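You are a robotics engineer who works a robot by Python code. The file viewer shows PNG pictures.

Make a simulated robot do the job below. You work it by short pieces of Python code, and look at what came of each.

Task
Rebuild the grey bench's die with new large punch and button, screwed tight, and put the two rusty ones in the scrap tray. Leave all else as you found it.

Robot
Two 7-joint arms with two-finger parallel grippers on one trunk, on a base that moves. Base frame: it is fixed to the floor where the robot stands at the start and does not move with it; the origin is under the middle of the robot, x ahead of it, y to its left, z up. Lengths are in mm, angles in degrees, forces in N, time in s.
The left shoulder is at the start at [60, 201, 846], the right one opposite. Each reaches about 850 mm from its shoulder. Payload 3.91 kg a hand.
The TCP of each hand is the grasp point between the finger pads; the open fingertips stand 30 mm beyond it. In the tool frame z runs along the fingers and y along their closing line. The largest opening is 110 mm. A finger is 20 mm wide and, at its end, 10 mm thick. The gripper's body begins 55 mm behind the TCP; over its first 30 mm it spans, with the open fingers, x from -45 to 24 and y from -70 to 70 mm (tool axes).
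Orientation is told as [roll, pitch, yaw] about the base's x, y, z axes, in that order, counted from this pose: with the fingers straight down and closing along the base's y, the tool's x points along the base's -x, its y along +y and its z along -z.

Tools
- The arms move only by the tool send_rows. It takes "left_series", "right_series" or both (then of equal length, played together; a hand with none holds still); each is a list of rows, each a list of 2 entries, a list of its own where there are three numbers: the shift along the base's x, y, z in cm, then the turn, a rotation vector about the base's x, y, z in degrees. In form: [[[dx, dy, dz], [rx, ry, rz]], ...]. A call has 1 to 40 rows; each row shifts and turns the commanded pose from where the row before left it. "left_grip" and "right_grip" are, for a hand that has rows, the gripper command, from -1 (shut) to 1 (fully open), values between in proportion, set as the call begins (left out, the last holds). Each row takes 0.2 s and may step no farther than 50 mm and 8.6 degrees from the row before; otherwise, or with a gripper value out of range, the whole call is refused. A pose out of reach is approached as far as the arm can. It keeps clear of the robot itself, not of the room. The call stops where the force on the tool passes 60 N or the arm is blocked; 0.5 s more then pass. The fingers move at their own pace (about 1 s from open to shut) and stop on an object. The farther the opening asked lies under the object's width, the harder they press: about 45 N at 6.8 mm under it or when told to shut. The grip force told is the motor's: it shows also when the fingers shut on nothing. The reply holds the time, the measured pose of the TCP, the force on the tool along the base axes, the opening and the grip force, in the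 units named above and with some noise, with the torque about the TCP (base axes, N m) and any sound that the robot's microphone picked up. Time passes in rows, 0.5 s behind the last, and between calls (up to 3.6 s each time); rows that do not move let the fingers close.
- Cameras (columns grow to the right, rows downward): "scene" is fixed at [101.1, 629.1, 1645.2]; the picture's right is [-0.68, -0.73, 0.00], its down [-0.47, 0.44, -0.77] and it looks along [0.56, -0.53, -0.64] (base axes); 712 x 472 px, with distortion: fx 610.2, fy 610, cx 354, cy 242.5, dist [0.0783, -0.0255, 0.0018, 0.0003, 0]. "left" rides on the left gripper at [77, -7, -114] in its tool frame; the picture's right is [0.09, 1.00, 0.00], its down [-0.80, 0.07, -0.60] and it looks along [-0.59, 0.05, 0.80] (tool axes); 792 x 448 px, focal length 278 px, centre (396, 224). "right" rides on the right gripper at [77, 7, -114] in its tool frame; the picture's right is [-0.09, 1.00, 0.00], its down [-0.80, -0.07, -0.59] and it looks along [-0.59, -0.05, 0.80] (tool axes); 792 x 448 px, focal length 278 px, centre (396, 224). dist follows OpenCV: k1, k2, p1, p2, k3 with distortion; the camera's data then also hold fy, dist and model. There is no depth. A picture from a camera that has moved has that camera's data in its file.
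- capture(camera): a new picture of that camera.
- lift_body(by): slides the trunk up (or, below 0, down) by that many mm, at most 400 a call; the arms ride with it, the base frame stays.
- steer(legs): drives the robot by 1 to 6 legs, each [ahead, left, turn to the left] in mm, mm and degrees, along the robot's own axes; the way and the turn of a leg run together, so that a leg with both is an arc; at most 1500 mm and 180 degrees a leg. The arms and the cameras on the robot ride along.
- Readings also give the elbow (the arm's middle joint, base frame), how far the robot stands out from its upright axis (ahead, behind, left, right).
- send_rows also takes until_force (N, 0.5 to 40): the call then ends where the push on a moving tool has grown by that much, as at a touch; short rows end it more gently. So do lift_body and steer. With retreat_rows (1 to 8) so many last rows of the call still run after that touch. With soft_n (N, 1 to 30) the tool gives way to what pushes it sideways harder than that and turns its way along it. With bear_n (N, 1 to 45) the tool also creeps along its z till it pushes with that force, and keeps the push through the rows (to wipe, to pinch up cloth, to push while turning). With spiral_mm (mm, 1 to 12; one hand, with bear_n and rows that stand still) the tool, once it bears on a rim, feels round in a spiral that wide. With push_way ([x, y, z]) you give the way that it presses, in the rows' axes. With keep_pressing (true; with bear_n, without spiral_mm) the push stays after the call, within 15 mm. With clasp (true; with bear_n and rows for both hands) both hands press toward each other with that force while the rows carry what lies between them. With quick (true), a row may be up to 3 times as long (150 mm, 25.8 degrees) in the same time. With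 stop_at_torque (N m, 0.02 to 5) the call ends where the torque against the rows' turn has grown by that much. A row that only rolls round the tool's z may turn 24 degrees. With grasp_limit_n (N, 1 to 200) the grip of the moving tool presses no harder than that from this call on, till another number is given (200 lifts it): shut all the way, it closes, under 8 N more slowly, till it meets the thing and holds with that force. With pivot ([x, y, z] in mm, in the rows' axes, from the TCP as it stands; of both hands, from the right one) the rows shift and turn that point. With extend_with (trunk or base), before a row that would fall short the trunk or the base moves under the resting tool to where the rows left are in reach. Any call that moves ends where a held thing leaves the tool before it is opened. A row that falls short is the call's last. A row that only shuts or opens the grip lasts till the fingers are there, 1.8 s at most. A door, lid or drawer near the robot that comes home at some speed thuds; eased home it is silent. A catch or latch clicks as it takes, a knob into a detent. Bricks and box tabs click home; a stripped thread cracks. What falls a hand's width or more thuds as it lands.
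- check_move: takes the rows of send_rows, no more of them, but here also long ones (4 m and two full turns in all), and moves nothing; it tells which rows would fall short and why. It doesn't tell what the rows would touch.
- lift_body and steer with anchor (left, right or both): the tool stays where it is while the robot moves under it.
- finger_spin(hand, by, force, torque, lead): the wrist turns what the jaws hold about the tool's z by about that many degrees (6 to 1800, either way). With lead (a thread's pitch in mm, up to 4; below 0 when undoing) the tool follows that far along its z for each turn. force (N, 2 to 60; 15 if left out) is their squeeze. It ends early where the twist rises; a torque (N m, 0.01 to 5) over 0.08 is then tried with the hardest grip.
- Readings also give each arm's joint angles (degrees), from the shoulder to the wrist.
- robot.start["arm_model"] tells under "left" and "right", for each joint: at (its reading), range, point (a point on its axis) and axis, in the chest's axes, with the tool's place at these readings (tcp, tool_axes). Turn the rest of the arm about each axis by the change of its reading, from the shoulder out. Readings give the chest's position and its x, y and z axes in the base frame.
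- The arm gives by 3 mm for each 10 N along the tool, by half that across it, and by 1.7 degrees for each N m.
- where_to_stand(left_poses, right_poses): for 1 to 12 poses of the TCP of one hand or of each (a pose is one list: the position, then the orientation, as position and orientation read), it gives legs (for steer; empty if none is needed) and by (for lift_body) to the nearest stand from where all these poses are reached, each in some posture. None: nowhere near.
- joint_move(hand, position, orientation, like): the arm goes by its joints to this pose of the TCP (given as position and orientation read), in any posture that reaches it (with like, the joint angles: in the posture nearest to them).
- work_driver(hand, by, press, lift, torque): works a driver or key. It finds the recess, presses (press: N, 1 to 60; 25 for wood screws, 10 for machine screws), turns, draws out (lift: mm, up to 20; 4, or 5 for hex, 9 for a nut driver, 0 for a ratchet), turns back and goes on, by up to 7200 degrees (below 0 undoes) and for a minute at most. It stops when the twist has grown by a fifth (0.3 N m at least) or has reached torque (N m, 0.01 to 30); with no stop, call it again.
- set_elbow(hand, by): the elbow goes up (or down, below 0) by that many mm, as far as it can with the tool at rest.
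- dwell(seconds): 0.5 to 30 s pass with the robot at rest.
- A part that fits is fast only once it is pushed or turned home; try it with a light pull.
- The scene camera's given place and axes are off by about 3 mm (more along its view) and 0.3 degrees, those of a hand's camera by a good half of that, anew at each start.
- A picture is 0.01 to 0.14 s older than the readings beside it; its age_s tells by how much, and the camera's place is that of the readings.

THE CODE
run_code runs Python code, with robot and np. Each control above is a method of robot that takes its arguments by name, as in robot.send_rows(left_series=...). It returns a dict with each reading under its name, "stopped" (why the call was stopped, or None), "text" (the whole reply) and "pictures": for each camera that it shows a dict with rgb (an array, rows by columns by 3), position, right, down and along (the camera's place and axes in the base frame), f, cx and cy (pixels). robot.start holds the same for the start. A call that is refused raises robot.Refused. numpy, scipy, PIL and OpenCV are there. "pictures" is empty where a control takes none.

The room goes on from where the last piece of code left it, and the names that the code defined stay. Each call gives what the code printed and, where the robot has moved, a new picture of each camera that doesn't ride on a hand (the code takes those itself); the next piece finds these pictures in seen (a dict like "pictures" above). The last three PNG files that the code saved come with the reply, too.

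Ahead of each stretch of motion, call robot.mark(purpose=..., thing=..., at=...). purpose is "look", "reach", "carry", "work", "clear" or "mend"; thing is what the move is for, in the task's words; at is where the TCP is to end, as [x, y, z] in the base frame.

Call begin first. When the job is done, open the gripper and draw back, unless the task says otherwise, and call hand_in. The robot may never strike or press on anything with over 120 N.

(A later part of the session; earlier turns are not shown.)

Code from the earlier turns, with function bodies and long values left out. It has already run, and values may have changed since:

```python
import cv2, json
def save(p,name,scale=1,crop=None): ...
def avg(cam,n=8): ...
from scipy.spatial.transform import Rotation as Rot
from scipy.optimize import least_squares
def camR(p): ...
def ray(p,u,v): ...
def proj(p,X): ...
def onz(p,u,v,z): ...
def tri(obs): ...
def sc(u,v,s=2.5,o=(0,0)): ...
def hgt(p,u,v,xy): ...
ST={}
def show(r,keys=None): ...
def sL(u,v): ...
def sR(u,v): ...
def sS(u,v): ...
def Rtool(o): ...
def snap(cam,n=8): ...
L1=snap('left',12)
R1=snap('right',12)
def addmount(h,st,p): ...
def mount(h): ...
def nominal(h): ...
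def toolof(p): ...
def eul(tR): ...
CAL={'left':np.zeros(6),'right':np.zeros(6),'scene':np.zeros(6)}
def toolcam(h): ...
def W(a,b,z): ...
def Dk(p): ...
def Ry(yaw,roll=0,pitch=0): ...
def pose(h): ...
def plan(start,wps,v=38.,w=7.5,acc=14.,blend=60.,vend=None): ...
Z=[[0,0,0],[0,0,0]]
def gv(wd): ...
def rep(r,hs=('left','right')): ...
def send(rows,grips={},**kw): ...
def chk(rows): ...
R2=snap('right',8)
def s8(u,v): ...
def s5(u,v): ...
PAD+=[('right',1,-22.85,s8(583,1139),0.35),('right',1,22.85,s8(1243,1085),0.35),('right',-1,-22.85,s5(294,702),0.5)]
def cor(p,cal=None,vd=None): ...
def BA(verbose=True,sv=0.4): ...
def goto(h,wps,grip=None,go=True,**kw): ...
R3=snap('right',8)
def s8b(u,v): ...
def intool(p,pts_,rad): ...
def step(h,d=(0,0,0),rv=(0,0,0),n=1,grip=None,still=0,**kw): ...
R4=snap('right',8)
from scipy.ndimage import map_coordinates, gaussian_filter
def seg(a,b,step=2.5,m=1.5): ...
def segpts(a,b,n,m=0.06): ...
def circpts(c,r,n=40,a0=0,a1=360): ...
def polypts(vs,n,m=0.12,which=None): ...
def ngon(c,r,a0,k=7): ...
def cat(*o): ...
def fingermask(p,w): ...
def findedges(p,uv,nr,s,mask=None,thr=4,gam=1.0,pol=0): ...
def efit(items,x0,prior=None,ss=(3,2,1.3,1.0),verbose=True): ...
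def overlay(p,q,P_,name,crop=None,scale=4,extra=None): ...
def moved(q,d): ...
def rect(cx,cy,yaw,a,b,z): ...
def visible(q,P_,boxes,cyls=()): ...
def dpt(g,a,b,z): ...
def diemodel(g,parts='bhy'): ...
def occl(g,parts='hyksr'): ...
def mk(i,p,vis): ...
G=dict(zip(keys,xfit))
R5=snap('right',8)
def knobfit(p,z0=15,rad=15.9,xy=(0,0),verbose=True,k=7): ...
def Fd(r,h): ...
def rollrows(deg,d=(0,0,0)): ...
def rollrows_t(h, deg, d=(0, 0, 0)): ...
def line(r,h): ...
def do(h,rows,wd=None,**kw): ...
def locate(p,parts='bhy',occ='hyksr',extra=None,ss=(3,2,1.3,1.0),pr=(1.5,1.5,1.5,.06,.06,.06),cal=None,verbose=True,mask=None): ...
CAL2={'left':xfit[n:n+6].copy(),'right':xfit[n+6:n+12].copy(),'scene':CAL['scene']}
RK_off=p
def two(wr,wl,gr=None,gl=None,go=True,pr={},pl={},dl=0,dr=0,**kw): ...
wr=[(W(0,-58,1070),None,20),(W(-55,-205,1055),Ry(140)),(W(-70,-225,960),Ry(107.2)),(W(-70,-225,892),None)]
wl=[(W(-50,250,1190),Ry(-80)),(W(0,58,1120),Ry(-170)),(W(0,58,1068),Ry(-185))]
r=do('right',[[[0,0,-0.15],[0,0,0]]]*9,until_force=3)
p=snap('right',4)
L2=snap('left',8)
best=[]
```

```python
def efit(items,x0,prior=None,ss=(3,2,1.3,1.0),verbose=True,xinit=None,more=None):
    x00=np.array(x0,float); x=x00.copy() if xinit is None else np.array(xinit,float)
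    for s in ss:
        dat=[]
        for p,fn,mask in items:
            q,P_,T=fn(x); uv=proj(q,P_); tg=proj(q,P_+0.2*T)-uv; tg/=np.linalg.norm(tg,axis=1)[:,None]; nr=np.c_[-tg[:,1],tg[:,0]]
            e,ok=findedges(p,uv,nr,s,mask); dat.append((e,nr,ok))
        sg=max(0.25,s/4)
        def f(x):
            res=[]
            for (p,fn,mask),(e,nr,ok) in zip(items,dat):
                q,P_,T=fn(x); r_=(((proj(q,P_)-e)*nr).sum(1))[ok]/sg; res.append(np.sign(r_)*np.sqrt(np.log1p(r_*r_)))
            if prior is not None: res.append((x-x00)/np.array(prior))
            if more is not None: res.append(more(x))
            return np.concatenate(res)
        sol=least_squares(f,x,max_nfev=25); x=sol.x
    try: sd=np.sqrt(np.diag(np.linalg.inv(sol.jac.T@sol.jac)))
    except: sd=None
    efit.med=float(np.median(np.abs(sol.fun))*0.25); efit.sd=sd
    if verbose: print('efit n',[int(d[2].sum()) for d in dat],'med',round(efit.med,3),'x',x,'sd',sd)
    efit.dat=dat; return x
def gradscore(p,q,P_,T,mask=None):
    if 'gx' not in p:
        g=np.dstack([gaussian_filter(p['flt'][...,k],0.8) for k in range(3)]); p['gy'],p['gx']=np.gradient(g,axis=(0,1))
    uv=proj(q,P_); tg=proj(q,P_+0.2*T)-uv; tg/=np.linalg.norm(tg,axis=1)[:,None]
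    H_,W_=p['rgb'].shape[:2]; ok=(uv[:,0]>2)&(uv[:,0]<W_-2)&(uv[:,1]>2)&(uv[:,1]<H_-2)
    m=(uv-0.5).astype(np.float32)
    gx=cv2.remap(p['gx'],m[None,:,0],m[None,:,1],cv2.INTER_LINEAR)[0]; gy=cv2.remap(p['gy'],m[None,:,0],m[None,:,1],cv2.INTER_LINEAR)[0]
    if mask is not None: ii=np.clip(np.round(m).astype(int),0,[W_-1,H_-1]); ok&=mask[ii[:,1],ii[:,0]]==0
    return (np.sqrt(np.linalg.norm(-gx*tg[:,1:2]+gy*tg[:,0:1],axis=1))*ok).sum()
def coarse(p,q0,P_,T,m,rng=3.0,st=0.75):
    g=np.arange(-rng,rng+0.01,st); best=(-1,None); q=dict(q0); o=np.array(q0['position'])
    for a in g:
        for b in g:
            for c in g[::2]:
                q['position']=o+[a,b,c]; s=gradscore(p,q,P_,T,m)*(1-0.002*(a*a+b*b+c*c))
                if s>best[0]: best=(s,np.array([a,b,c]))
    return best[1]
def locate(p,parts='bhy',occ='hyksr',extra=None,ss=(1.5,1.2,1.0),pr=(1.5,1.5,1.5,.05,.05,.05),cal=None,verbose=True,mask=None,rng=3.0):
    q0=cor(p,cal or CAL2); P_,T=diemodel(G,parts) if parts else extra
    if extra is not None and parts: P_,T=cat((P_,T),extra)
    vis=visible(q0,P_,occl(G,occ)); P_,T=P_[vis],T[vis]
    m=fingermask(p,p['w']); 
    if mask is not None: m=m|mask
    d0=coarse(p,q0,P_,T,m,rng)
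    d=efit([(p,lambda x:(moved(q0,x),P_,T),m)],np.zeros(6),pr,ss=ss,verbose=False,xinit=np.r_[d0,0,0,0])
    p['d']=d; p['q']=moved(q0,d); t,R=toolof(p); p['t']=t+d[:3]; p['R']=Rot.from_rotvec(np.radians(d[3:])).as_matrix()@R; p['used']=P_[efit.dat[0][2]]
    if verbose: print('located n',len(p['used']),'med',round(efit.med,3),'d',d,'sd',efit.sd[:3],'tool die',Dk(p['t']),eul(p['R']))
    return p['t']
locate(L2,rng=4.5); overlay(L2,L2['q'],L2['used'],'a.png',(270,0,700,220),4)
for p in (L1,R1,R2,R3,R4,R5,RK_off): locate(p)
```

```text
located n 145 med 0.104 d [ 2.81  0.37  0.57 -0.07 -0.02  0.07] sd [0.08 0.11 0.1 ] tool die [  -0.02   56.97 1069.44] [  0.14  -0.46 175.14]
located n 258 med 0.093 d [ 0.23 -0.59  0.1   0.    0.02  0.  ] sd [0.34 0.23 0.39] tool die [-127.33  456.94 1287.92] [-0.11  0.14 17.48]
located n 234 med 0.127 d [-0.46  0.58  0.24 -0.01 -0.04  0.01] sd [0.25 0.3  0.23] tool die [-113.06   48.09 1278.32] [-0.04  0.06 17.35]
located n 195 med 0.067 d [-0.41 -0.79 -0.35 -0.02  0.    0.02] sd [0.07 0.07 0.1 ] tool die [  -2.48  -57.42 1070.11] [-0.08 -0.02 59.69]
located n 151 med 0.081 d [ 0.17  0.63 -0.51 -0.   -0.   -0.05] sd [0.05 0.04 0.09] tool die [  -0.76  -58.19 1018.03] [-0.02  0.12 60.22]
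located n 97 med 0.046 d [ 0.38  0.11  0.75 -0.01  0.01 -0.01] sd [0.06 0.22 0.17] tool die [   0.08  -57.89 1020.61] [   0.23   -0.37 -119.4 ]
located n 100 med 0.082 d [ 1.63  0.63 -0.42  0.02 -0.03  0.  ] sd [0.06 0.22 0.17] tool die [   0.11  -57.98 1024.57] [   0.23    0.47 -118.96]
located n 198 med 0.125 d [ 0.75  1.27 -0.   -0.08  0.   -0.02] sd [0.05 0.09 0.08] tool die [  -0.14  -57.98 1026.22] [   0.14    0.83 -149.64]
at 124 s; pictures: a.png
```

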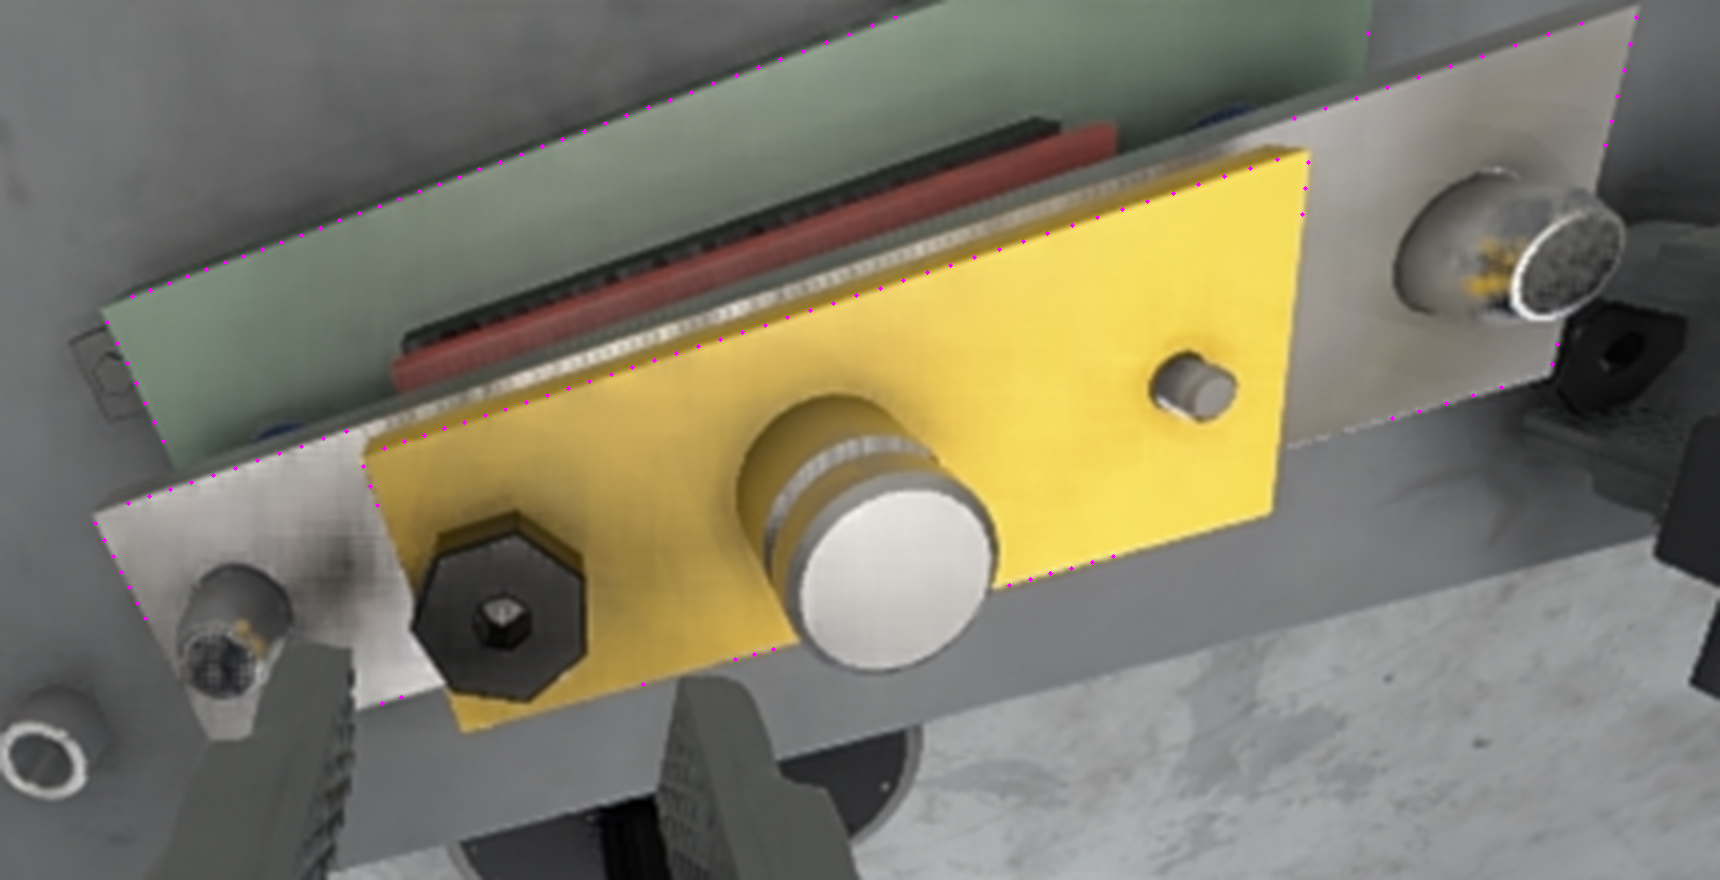

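```python
PAD+=[('left',1,-22.1,(357.8,162.2),0.35),('left',1,22.1,(440.2,169.0),0.35),('left',-1,22.1,(433.6,198.2),0.4)]
def joint(views,free=('cx','cy','yaw','ba','bb','bz','hx','hy','hyaw','ha','hb','hz','yx','yy','yyaw','ya','yb','yz'),spec=None):
    global G,CAL2,PADP
    keys=list(free); n=len(keys); items=[]
    def mk(i,p,vis,parts):
        def fn(x):
            g=dict(G); g.update(zip(keys,x)); cal={'left':x[n:n+6],'right':x[n+6:n+12]}
            q=moved(cor(p,cal),x[n+15+6*i:n+21+6*i]); P_,T=diemodel(g,parts); return q,P_[vis],T[vis]
        return fn
    for i,p in enumerate(views):
        parts,occ=(spec or {}).get(id(p),('bhy','hyksr'))
        vis=visible(p['q'],diemodel(G,parts)[0],occl(G,occ)); items.append((p,mk(i,p,vis,parts),fingermask(p,p['w'])))
    x0=np.r_[[G[k] for k in keys],np.zeros(12),9.7,30,0,np.zeros(6*len(views))]
    xi=np.r_[[G[k] for k in keys],CAL2['left'],CAL2['right'],9.5,30,0.5,np.concatenate([p['d'] for p in views])]
    pr=np.r_[[0.5 if k[0] in 'hy' and k[1:] in('x','y','yaw') else 3 for k in keys],[1.7,1.7,2.5,.2,.2,.2]*2,0.7,0.5,1.0,[1.1,1.1,0.9,.04,.04,.04]*len(views)]
    def more(x):
        cal={'left':x[n:n+6],'right':x[n+6:n+12]}; a,zt,dw=x[n+12:n+15]
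        return np.concatenate([(proj(cor(toolcam(h),cal),[sx*a,yy+np.sign(yy)*dw,zt])[0]-uv)/sg for h,sx,yy,uv,sg in PAD])
    x=efit(items,x0,pr,ss=(1.5,1.0),verbose=False,xinit=xi,more=more)
    G.update(zip(keys,x)); CAL2['left'],CAL2['right']=x[n:n+6].copy(),x[n+6:n+12].copy(); PADP=x[n+12:n+15]
    print({k:round(float(v),2) for k,v in G.items()}); print(CAL2,PADP,efit.sd[n:n+12]); print(x[n+15:].reshape(-1,6)); print('pad res',more(x))
    for i,p in enumerate(views):
        d=x[n+15+6*i:n+21+6*i]; p['d']=d; p['q']=moved(cor(p,CAL2),d); p['t']=toolof(p)[0]+d[:3]
joint([L1,L2,R1,R2,R3,R4,R5,RK_off])
DY=G['yaw']; D0=np.array([G['cx'],G['cy']]); U=np.array([np.cos(np.radians(DY)),np.sin(np.radians(DY)),0]); V=np.array([-U[1],U[0],0]); CAL.update(CAL2)
for p in [L2,R2,R3,R4,R5,RK_off]: print(Dk(p['t']))
for p in [R3,R4,R5,RK_off]: k=knobfit(p,verbose=False); print(k,Dk(p['t']+p['R']@k[:3]))
k=knobfit(L2,z0=65,verbose=False); print(k,Dk(L2['t']+L2['R']@k[:3]))
print('stud top',Dk(hgt(L2['q'],270+1213/4,394/4,W(0,-58,0)[:2])))
```

```text
{'cx': 699.56, 'cy': 104.68, 'yaw': 17.08, 'ba': 55.04, 'bb': 145.34, 'bz': 876.13, 'hx': -0.02, 'hy': -0.02, 'hyaw': 0.0, 'ha': 27.85, 'hb': 135.28, 'hz': 960.22, 'yx': -0.04, 'yy': 0.07, 'yyaw': -0.03, 'ya': 28.07, 'yb': 75.24, 'yz': 984.26}
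{'left': array([-0.96,  1.22,  1.56,  0.06,  0.02,  0.03]), 'right': array([ 0.28,  0.86, -3.42, -0.18, -0.05,  0.  ]), 'scene': array([ 0.9 ,  0.37,  0.25, -0.1 , -0.18, -0.32])} [ 9.59 30.2   0.99] [0.17 0.32 0.6  0.05 0.05 0.05 0.15 0.32 0.59 0.05 0.05 0.05]
[[ 0.83 -0.91  0.22  0.   -0.01 -0.03]
 [ 1.63  0.26 -0.23 -0.   -0.01  0.02]
 [-0.98  0.44  0.22 -0.01 -0.01  0.02]
 [-1.4  -1.11 -0.36 -0.02  0.01  0.02]
 [-0.89  0.31 -0.38 -0.    0.   -0.04]
 [-0.24 -0.19  0.74  0.    0.01  0.01]
 [ 1.02  0.4  -0.36  0.01 -0.02  0.02]
 [ 0.15  0.82  0.04 -0.02  0.01 -0.03]]
pad res [ 0.57 -1.3  -0.45 -0.21 -0.22 -0.08  0.01  0.94 -0.37  1.29 -0.1  -0.15 -0.55 -0.65 -0.7   0.36  0.38  0.32 -0.2   0.67 -0.61  0.43  0.22 -0.07 -0.05 -0.28
  2.03 -0.35]
[  -0.53   57.2  1068.64]
[  -2.63  -57.45 1070.09]
[  -0.96  -58.2  1018.16]
[   0.3   -58.01 1020.6 ]
[   0.37  -58.03 1024.63]
[   0.05  -58.24 1026.27]
[-0.05 -0.68 13.7  42.95] [  -0.48  -58.69 1004.46]
[ 0.46 -0.13 15.01 17.5 ] [   0.52  -57.71 1005.58]
[ 0.52 -0.18 15.12 44.05] [   0.74  -57.49 1009.51]
[ 0.47  0.1  14.28 13.71] [   0.74  -58.21 1011.99]
[-2.29 -1.15 70.73  3.77] [ -2.81  59.17 997.93]
stud top [  0.38 -58.29 995.37]
at 124 s; pictures: none, as the robot has not moved
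```

```python
EST={'left':L2['t'].copy(),'right':W(-70,-224.5,884.7)}
def start(h): return EST[h].copy(),pose(h)[1]
def blendest(h,r): EST[h]=(np.array(r[h+'_position'])+pose(h)[0])/2
def two(wr,wl,gr=None,gl=None,go=True,pr={},pl={},dl=0,dr=0,**kw):
    rows={}
    if wr: rows['right']=[Z]*dr+plan(start('right'),wr,**pr)
    if wl: rows['left']=[Z]*dl+plan(start('left'),wl,**pl)
    if not go: print({k:len(v) for k,v in rows.items()}); chk(rows); return rows
    g={}
    if gr is not None: g['right']=gr
    if gl is not None: g['left']=gl
    r=send(rows,g,**kw)
    for h in rows:
        if r['stopped']: blendest(h,r)
        else: EST[h]=EST[h]+10*np.sum([x[0] for x in rows[h]],0)
        t,R=pose(h); print('   ',h,'est',Dk(EST[h]),'cam-pose die',Dk(t),eul(R))
    return r
def do(h,rows,wd=None,**kw):
    a={h+'_series':rows}
    if wd is not None: a[h+'_grip']=gv(wd)
    r=robot.send_rows(**a,**kw); line(r,h)
    if r['stopped'] or 'bear_n' in kw or 'soft_n' in kw: blendest(h,r)
    else: EST[h]=EST[h]+10*np.sum([x[0] for x in rows],0)
    if h+'_mean force' in r: F=np.array(r[h+'_mean force']); print('   mean F',np.array([F@U,F@V,F[2]]))
    return r
def look(h,n=6,loc=True,**kw):
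    p=snap(h,n); p['w']=ST[h+'_grip_width']
    if loc:
        locate(p,**kw); print('   est was',Dk(EST[h])); EST[h]=p['t'].copy()
    return p
PLACE={'knobR':(W(-70,-224.5,884.7),107.1)}
robot.mark(purpose='reach',thing="the die's left knob",at=W(0,58,1019.5).tolist())
two([(W(-70,-225,960),None),(W(-25,-235,1060),None)],[(W(0.2,58,1045),Ry(-185)),(W(0.2,58,1019.5),None)],gr=44,dr=3,pl=dict(v=14,acc=7))
L3=look('left',rng=3); k=knobfit(L3); print(Dk(L3['t']+L3['R']@k[:3])); save(L3,'a.png',5,(240,20,560,260))
```

```text
t 126.1 stopped: None ["left joints allow a turn about the tool's z of: [40.0, -360.0]", "right joints allow a turn about the tool's z of: [250.0, -90.0]"]
  right pos [744.7, -122.5, 1059.7] die [ -23.59 -230.41 1059.7 ] ori [0.4, 0.0, 107.1] F(die) [-0.16  0.15  0.1 ] T [0.02, 0.02, -0.01] w 43.6 g 0.2 
     j [20.2, 7.9, 23.4, 101.9, -24.2, 73.8, -79.1] elb [480.2, -265.0, 1354.5]
  left pos [682.7, 159.2, 1020.7] die [  -0.1    57.07 1020.7 ] ori [0.0, 0.2, 175.1] F(die) [-0.4   0.75 -0.1 ] T [0.02, -0.01, 0.0] w 44.2 g 0.1 
     j [-11.6, 35.6, 31.5, 93.7, -34.8, 72.7, -146.4] elb [446.9, 345.0, 1315.7]
    right est [ -25. -235. 1060.] cam-pose die [ -21.71 -231.42 1060.13] [  0.44   0.01 107.1 ]
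    left est [   0.2   58.  1019.5] cam-pose die [   0.22   56.53 1018.99] [  0.01   0.23 175.04]
located n 175 med 0.074 d [-0.21  0.18  0.23  0.03  0.01  0.06] sd [0.04 0.07 0.06] tool die [   0.06   56.77 1019.22] [ -0.01   0.21 175.1 ]
   est was [   0.2   58.  1019.5]
efit n [70] med 0.114 x [-0.13 -1.53 14.97  4.06] sd [0.11 0.03 0.19 0.36]
[   0.58   58.22 1004.25]
at 126 s; pictures: scene, a.png
```

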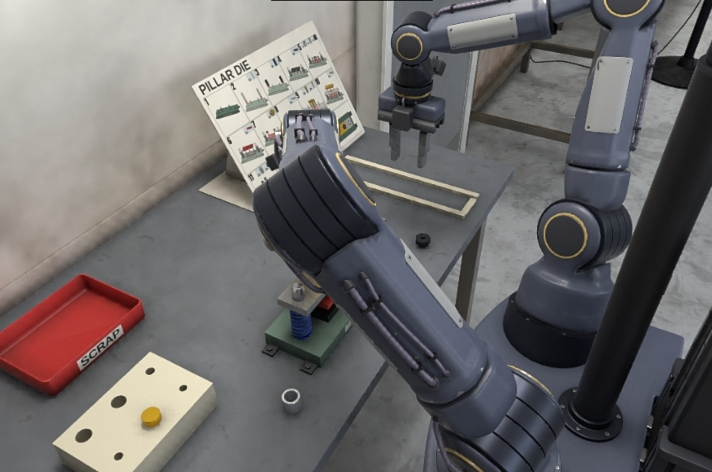

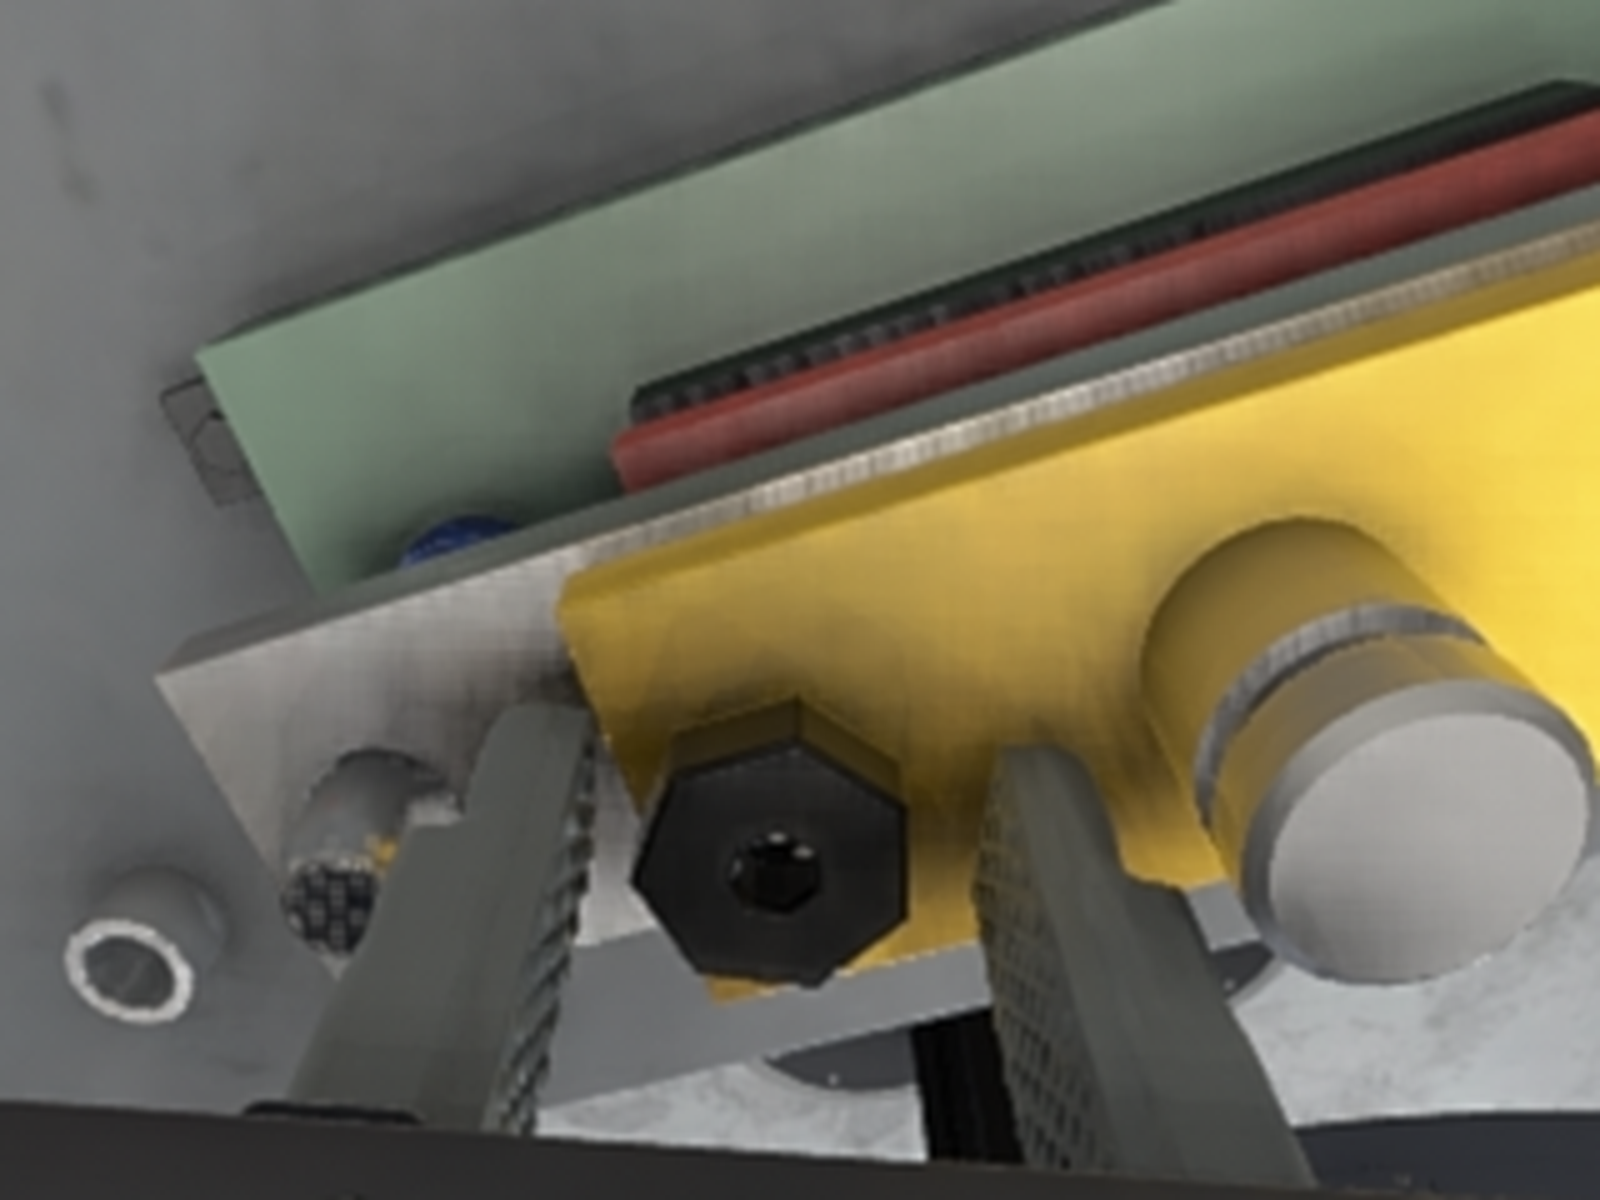

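```python
h='left'
robot.mark(purpose='work',thing="the die's left knob",at=W(0.4,58.2,1024).tolist())
d=0.4*U+1.4*V
r=do(h,[[(d/10).tolist(),[0,0,0]]]+[Z]*3+[[[0,0,0],[0,0,0.75]]]*2+[Z]*2,22)
for a in (1.5,3,6):
    r=do(h,[[[0,0,0],[0,0,a/2]]]*2)
```

```text
t 127.8 None die [   1.03   57.67 1018.3 ] ori [0.2, 0.1, 176.3] F [ 0.07 -2.85  1.6 ] T [-0.01, 0.0, -0.03] w 30.4 g 37.3 j7 -145.5 []
   mean F [-0.83 -3.06  1.37]
 t 128.4 None die [   1.03   57.67 1018.3 ] ori [0.2, 0.2, 177.6] F [-0.7  -3.65  1.6 ] T [0.02, 0.02, -0.02] w 30.4 g 37.3 j7 -144.4 []
 t 129.1 None die [   1.03   57.67 1018.3 ] ori [0.1, 0.0, -179.2] F [-0.06 -2.91  1.1 ] T [0.0, 0.02, -0.05] w 30.4 g 36.9 j7 -141.5 []
 t 129.8 None die [   1.03   57.67 1018.4 ] ori [-0.1, 0.1, -173.0] F [-1.1 -2.9  1.6] T [0.05, 0.02, -0.01] w 30.4 g 37.1 j7 -135.8 []
at 130 s; pictures: scene
```

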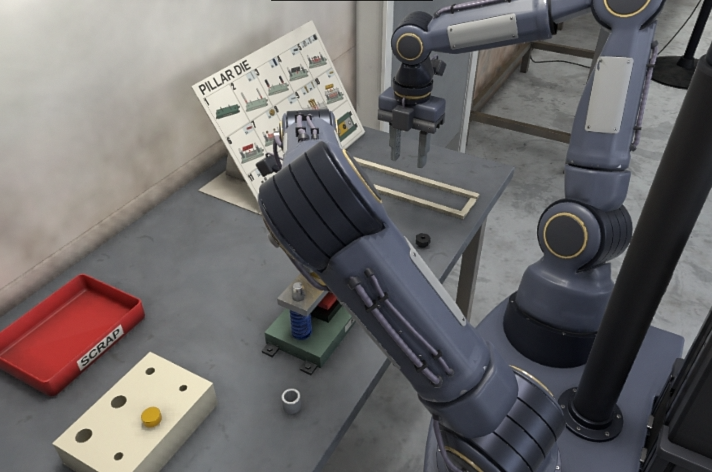

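```python
h='left'; tot=12
r=do(h,rollrows(296,-0.4*V+[0,0,1.25*308/360]),26); tot+=296
p=look(h,3); k=knobfit(p); print(Dk(p['t']+p['R']@k[:3]))
def undo_stroke(h,wo,wc,deg=308,pull=0.0,back=(0,0,0),pitch=1.25):
    r=do(h,[Z]*2+rollrows(-deg,back),wo)
    if r['stopped']: raise RuntimeError(r['stopped'])
    r=do(h,[Z]*3+rollrows(deg,[0,0,pitch*deg/360+pull])+([Z]*3 if pull else []),wc)
    if r['stopped']: raise RuntimeError(r['stopped'])
    return r
r=undo_stroke(h,40,26); tot+=308
p=look(h,3); k=knobfit(p); print(tot,Dk(p['t']+p['R']@k[:3]))
```

```text
t 132.8 None die [  -0.07   58.53 1021.2 ] ori [0.2, 0.2, 123.1] F [-0.57 -3.9  -1.8 ] T [0.02, 0.02, -0.07] w 30.4 g 27.7 j7 130.4 []
located n 71 med 0.057 d [ 1.73 -0.13 -0.2   0.03 -0.07 -0.01] sd [0.1  0.26 0.13] tool die [   0.35   57.53 1021.18] [  0.     0.26 123.18]
   est was [   0.46   57.77 1020.29]
efit n [70] med 0.144 x [-0.01 -0.06 14.94  4.49] sd [0.12 0.04 0.22 0.4 ]
[   0.42   57.5  1006.24]
 t 136.9 None die [   0.78   60.26 1019.2 ] ori [0.0, 0.1, 174.9] F [ 0.51 -0.05 -0.1 ] T [0.01, 0.03, 0.02] w 40.6 g 0.0 j7 -146.5 []
 t 141.0 None die [  -0.75   59.37 1020.1 ] ori [0.1, 0.1, 123.1] F [-1.13 -3.   -2.5 ] T [-0.01, -0.05, -0.02] w 30.7 g 26.6 j7 131.2 []
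located n 71 med 0.094 d [ 1.62 -0.64 -0.18  0.02 -0.11  0.02] sd [0.1  0.25 0.13] tool die [   0.15   57.88 1021.63] [ -0.04   0.03 123.16]
   est was [   0.35   57.53 1022.25]
efit n [70] med 0.108 x [ 0.63 -0.02 14.53  4.77] sd [0.11 0.03 0.19 0.36]
616 [   0.35   57.28 1007.11]
at 141 s; pictures: scene
```

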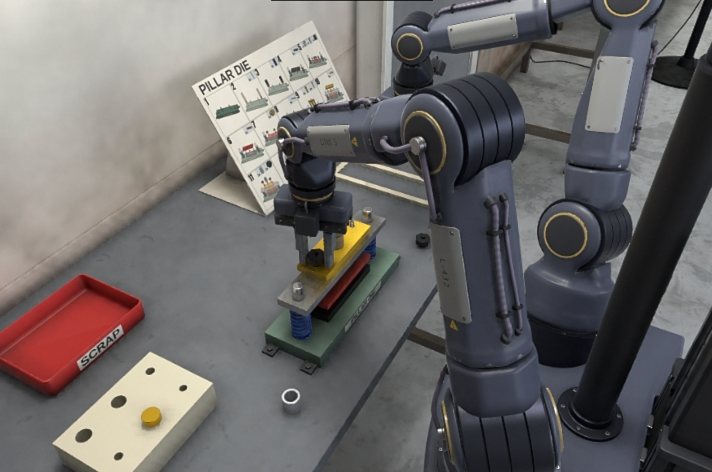

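```python
r=undo_stroke(h,40,26,back=-0.5*V); tot+=308
r=undo_stroke(h,40,26,pull=1.0); tot+=308
p=look(h,3); k=knobfit(p); print(tot,Dk(p['t']+p['R']@k[:3]))
if r[h+'_mean force'][2]<-2:
    r=undo_stroke(h,40,26,pull=1.0,back=[0,0,-1.0]); tot+=308
    p=look(h,3); k=knobfit(p); print(tot,Dk(p['t']+p['R']@k[:3]))
save(p,'a.png',5,(240,20,560,260))
```

```text
t 145.7 None die [  -0.25   59.63 1020.3 ] ori [-0.1, 0.0, 174.8] F [-0.02 -0.41 -0.7 ] T [-0.01, 0.0, -0.02] w 39.9 g 0.0 j7 -146.3 []
 t 149.8 None die [   0.95   58.42 1023.9 ] ori [0.0, -0.1, 123.4] F [ 0.01  0.73 -0.4 ] T [0.0, 0.02, -0.03] w 30.4 g 26.5 j7 132.0 []
 t 153.7 None die [   1.15   60.45 1023.4 ] ori [-0.2, 0.1, 174.5] F [ 0.61 -0.4  -0.2 ] T [0.02, 0.01, 0.0] w 39.8 g 0.1 j7 -146.3 []
 t 158.1 None die [  -0.34   59.34 1025.3 ] ori [-0.1, 0.3, 123.2] F [ 0.12 -2.34 -3.7 ] T [0.03, 0.0, -0.02] w 30.0 g 26.2 j7 132.2 []
   mean F [-0.1  -2.75 -3.64]
located n 73 med 0.09 d [ 1.29 -1.07  0.89  0.   -0.02  0.09] sd [0.1  0.27 0.14] tool die [   0.11   58.07 1024.81] [ -0.15   0.28 123.4 ]
   est was [   0.15   57.38 1024.77]
efit n [70] med 0.125 x [ 0.73 -0.13 15.27  6.01] sd [0.12 0.04 0.21 0.39]
1232 [   0.5    57.34 1009.55]
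 t 162.8 None die [   0.2    59.39 1025.3 ] ori [0.0, 0.0, 174.7] F [ 0.51 -0.37 -0.4 ] T [0.0, 0.01, 0.01] w 40.3 g 0.1 j7 -146.2 []
 t 166.9 None die [  -0.94   58.06 1027.1 ] ori [0.1, 0.1, 123.3] F [-0.87 -0.46  0.4 ] T [-0.01, 0.0, 0.02] w 30.9 g 26.8 j7 132.3 []
   mean F [-0.18  0.11 -0.23]
located n 74 med 0.101 d [ 2.07 -0.97  0.83  0.04 -0.14 -0.  ] sd [0.09 0.22 0.14] tool die [   0.05   57.89 1027.83] [  0.05   0.13 123.36]
   est was [   0.11   58.07 1025.88]
efit n [70] med 0.153 x [ 0.5  -0.04 15.9   6.52] sd [0.12 0.04 0.21 0.38]
1540 [   0.22   57.38 1011.94]
at 167 s; pictures: scene, a.png
```

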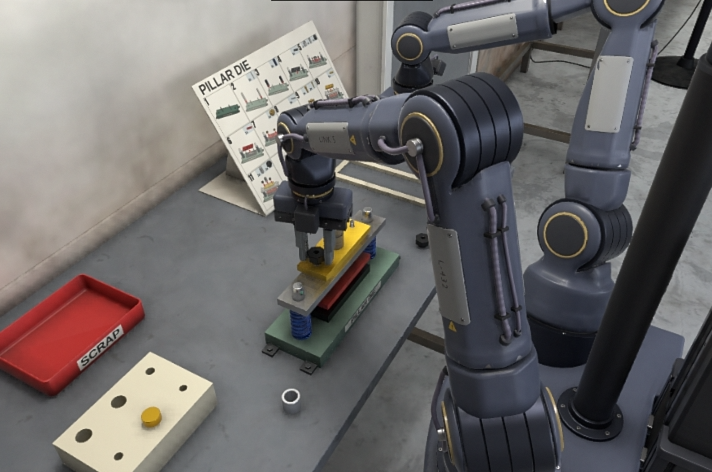

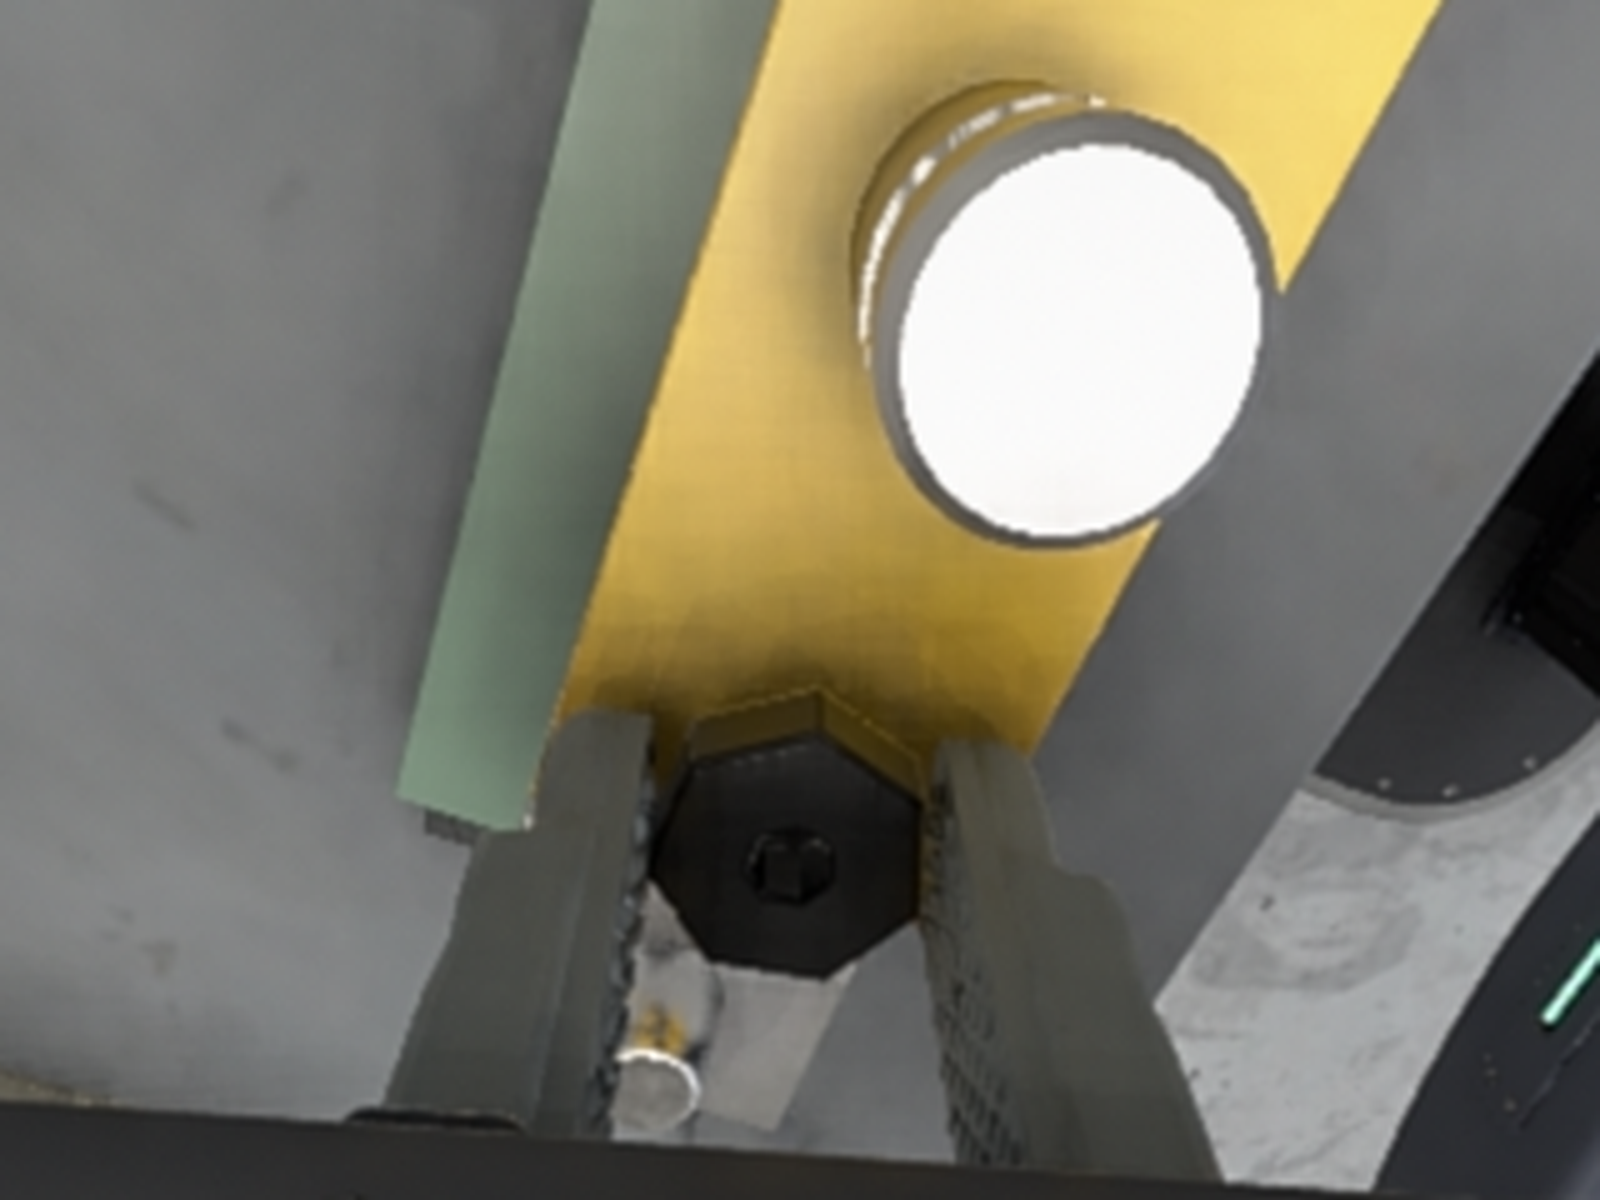

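```python
wl=[(W(0,58,1068),None,18),(W(20,205,1060),Ry(50)),(W(28,238,970),Ry(17.1)),(W(28,238,891),None)]
wr=[(W(-5,-100,1080),None),(W(0,0,1068),Ry(DY+90))]
two(wr,wl,go=False,dr=8,pl=dict(acc=10))
robot.mark(purpose='carry',thing="the die's left knob",at=W(28,238,885).tolist())
two(wr,wl,gr=72,dr=8,pl=dict(acc=10))
r=do('left',[[[0,0,-0.15],[0,0,0]]]*9,until_force=3)
p=snap('left',4); LK_set=p; print(knobfit(p),Dk(EST['left'])); save(p,'a.png',2); PLACE['knobL']=(W(28,238,EST['left'][2]),17.1)
R6=look('right',occ='hysr'); overlay(R6,R6['q'],R6['used'],'b.png',scale=2)
```

```text
{'right': 17, 'left': 21}
21 rows: every row is in reach
t 171.8 stopped: None ["left joints allow a turn about the tool's z of: [220.0, -220.0]", "right joints allow a turn about the tool's z of: [230.0, -160.0]"]
  right pos [699.0, 105.5, 1069.2] die [  -0.29    0.95 1069.2 ] ori [0.0, -0.2, 107.2] F(die) [-0.09 -0.29 -0.4 ] T [0.01, -0.01, -0.01] w 71.7 g 0.1 
     j [-9.7, 28.9, 31.0, 91.3, -30.3, 78.9, -40.6] elb [578.5, -176.2, 1333.6]
  left pos [655.7, 341.1, 889.8] die [ 27.53 238.88 889.8 ] ori [0.1, 0.0, 16.8] F(die) [1.58 0.04 0.3 ] T [0.01, 0.01, 0.04] w 30.9 g 26.0 
     j [-17.4, 35.1, -17.8, 105.8, -15.0, 42.3, 13.1] elb [445.3, 325.2, 1325.7]
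    right est [  -0.   -0. 1068.] cam-pose die [   1.13    0.83 1068.1 ] [  0.09  -0.15 107.16]
    left est [ 28. 238. 891.] cam-pose die [ 26.84 239.04 889.8 ] [ 0.14  0.01 16.7 ]
 t 173.5 stopped in row 6 (left hand): the force on the tool changed by as much as was asked; the commanded pose now lies on the row's line, as far along as the tool got die [ 27.88 237.62 884.1 ] ori [0.1, 0.0, 16.8] F [-0.52  0.68 -0.3 ] T [-0.02, -0.01, 0.0] w 30.9 g 26.3 j7 13.2 []
efit n [70] med 0.218 x [-2.86  0.03 20.58  5.83] sd [0.15 0.06 0.26 0.5 ]
[-2.86  0.03 20.58  5.83] [ 27.53 237.47 883.97]
located n 220 med 0.13 d [-0.64  0.13  0.88 -0.05 -0.1  -0.09] sd [0.05 0.07 0.12] tool die [   0.62    1.11 1068.87] [  0.03  -0.07 107.07]
   est was [  -0.   -0. 1068.]
at 174 s; pictures: scene, a.png, b.png
```

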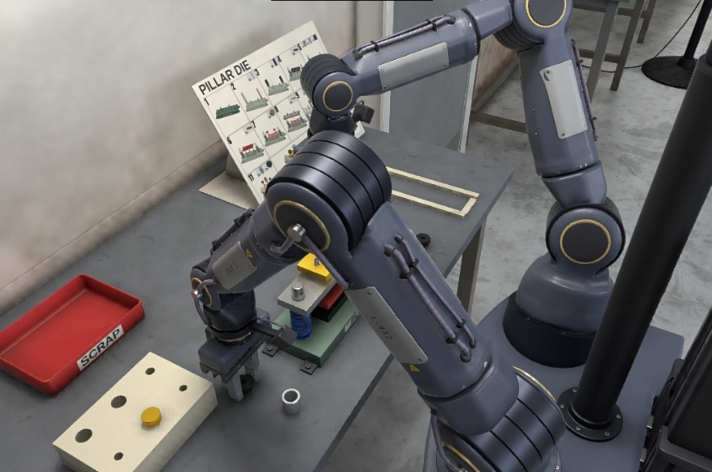

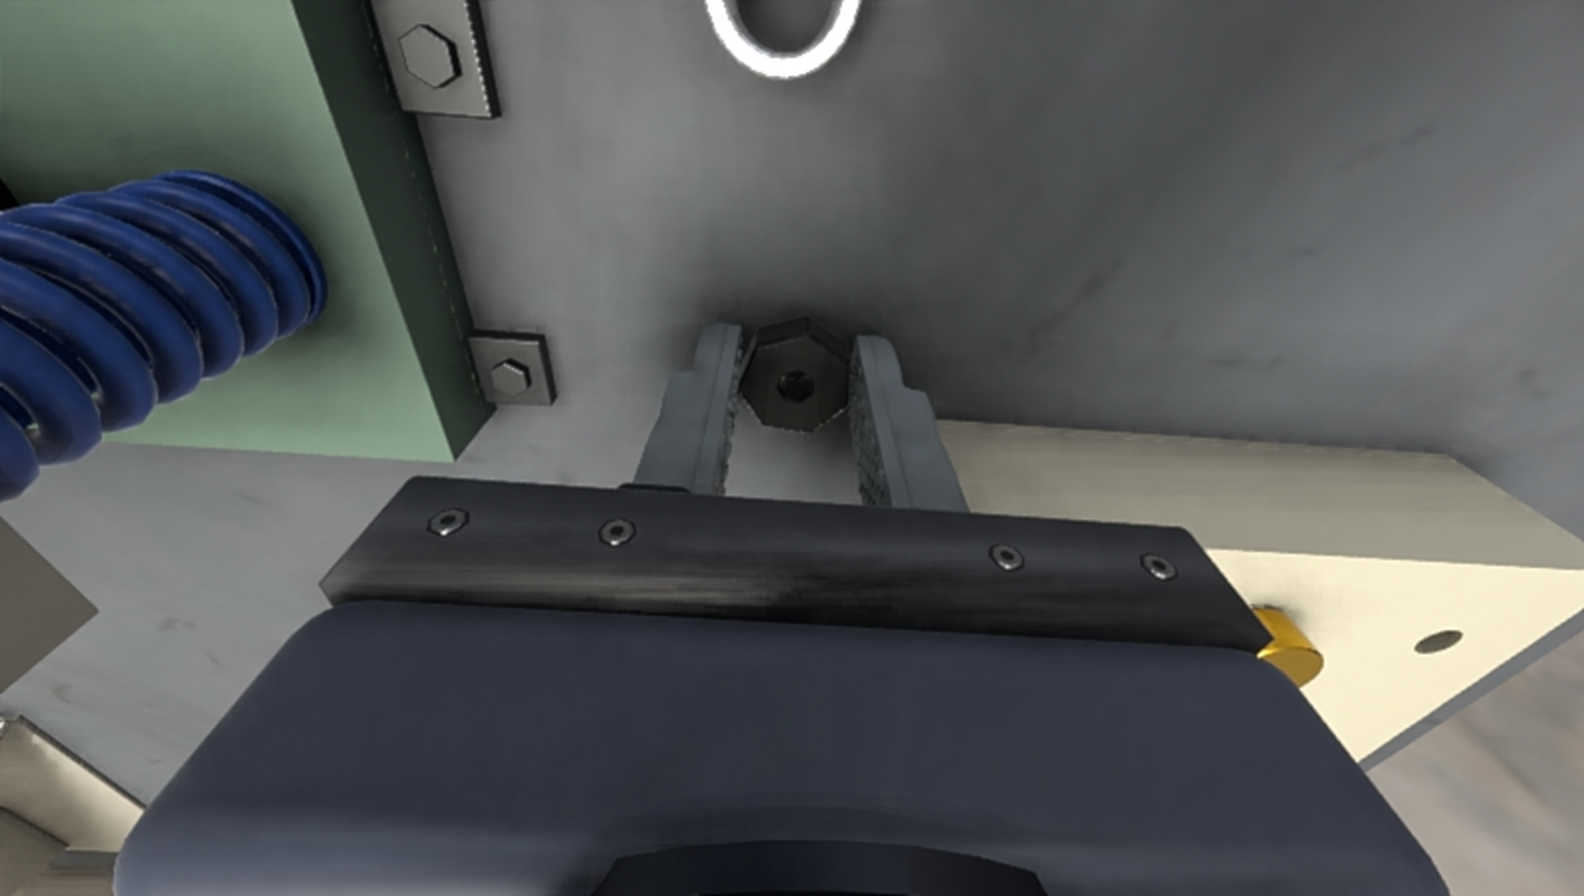

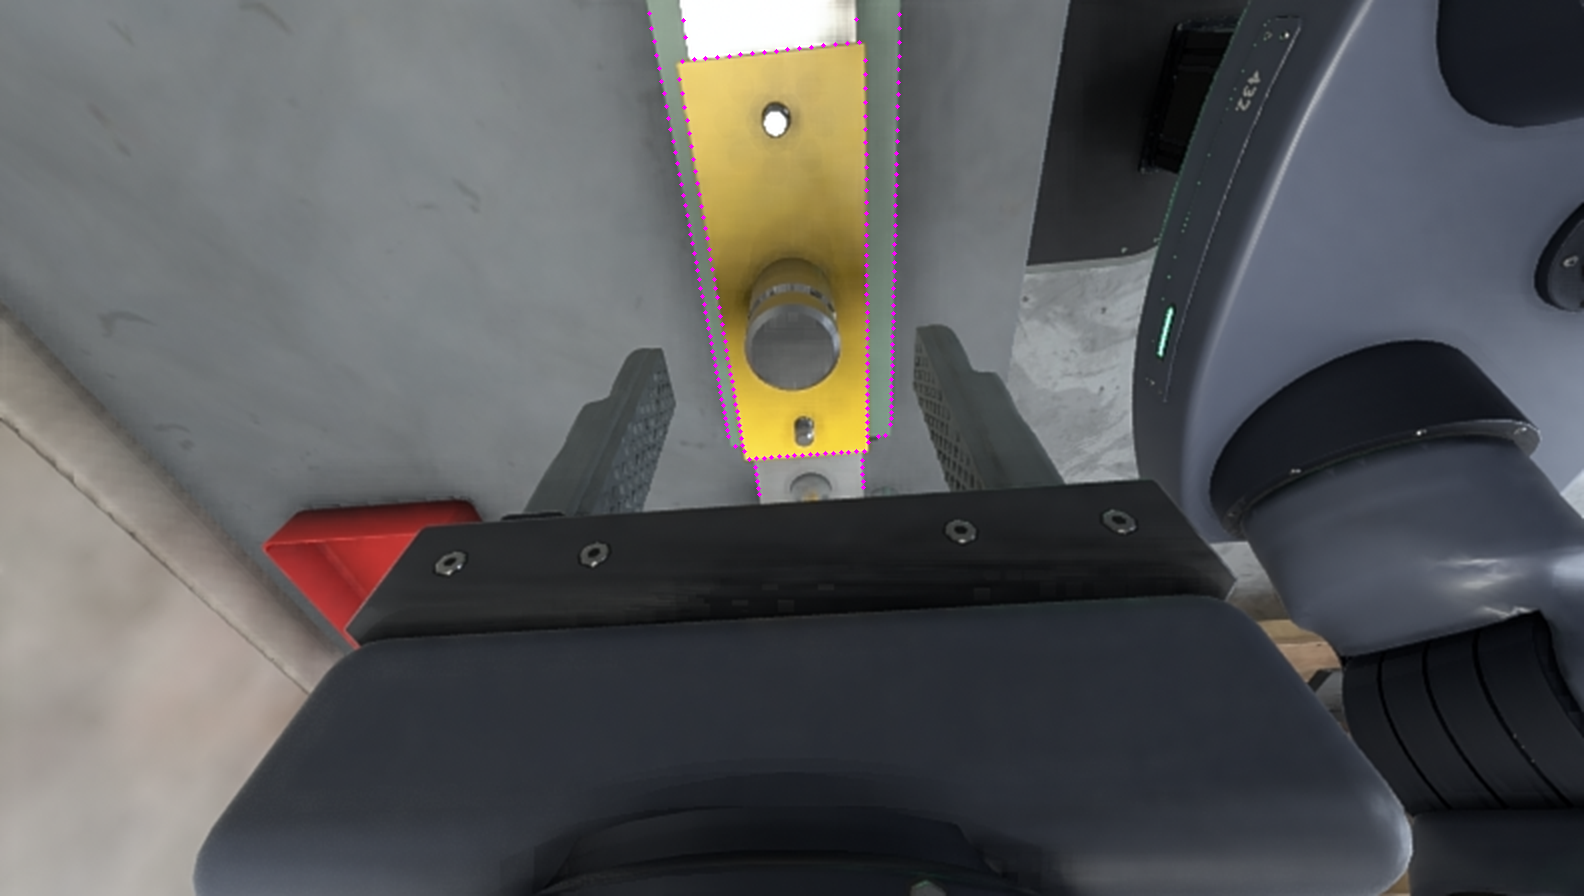

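```python
def s5b(u,v): return (u/5+240,v/5+20)
q=L3['q']
for n_,xy,uvs in [('yellow',W(28,75.2,0),[(557,606),(567,573)]),('holder',W(27.9,135.3,0),[(155,678),(190,637)]),('red',W(28,75,0),[(612,442),(620,430)]),('black',W(28,75,0),[(630,407),(638,387)])]:
    print(n_,[Dk(hgt(q,*s5b(*uv),xy[:2])) for uv in uvs])
q=RK_off['q']
for n_,xy,uvs in [('yellow',W(28,-75.2,0),[(953,587),(945,550)]),('holder',W(27.9,-135.3,0),[(1375,593),(1337,555)]),('red',W(28,-75,0),[(911,437),(906,422)]),('black',W(28,-75,0),[(899,408),(891,385)])]:
    print(n_,[Dk(hgt(q,*s5b(*uv),xy[:2])) for uv in uvs])
print(Dk(hgt(LK_set and cor(LK_set),453/2,460/2,W(55,145.3,0)[:2])),Dk(hgt(cor(LK_set),497/2,411/2,W(55,145.3,0)[:2])))
save(R6,'a.png',6,(320,10,470,260))
```

```text
yellow [array([ 27.91,  75.09, 982.8 ]), array([ 28.06,  75.27, 972.15])]
holder [array([ 27.65, 135.19, 960.05]), array([ 27.89, 135.29, 946.02])]
red [array([ 28.51,  75.56, 914.16]), array([ 28.19,  75.21, 906.09])]
black [array([ 28.05,  75.05, 890.65]), array([ 27.98,  74.98, 875.91])]
yellow [array([ 27.76, -74.77, 985.84]), array([ 27.96, -75.14, 972.32])]
holder [array([  27.47, -135.06,  960.87]), array([  27.65, -135.16,  944.87])]
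red [array([ 28.21, -75.37, 914.82]), array([ 28.21, -75.36, 904.53])]
black [array([ 28.01, -75.03, 893.52]), array([ 27.96, -74.93, 874.55])]
[ 53.73 143.8  875.28] [ 54.45 144.63 848.87]
at 174 s; pictures: a.png
```

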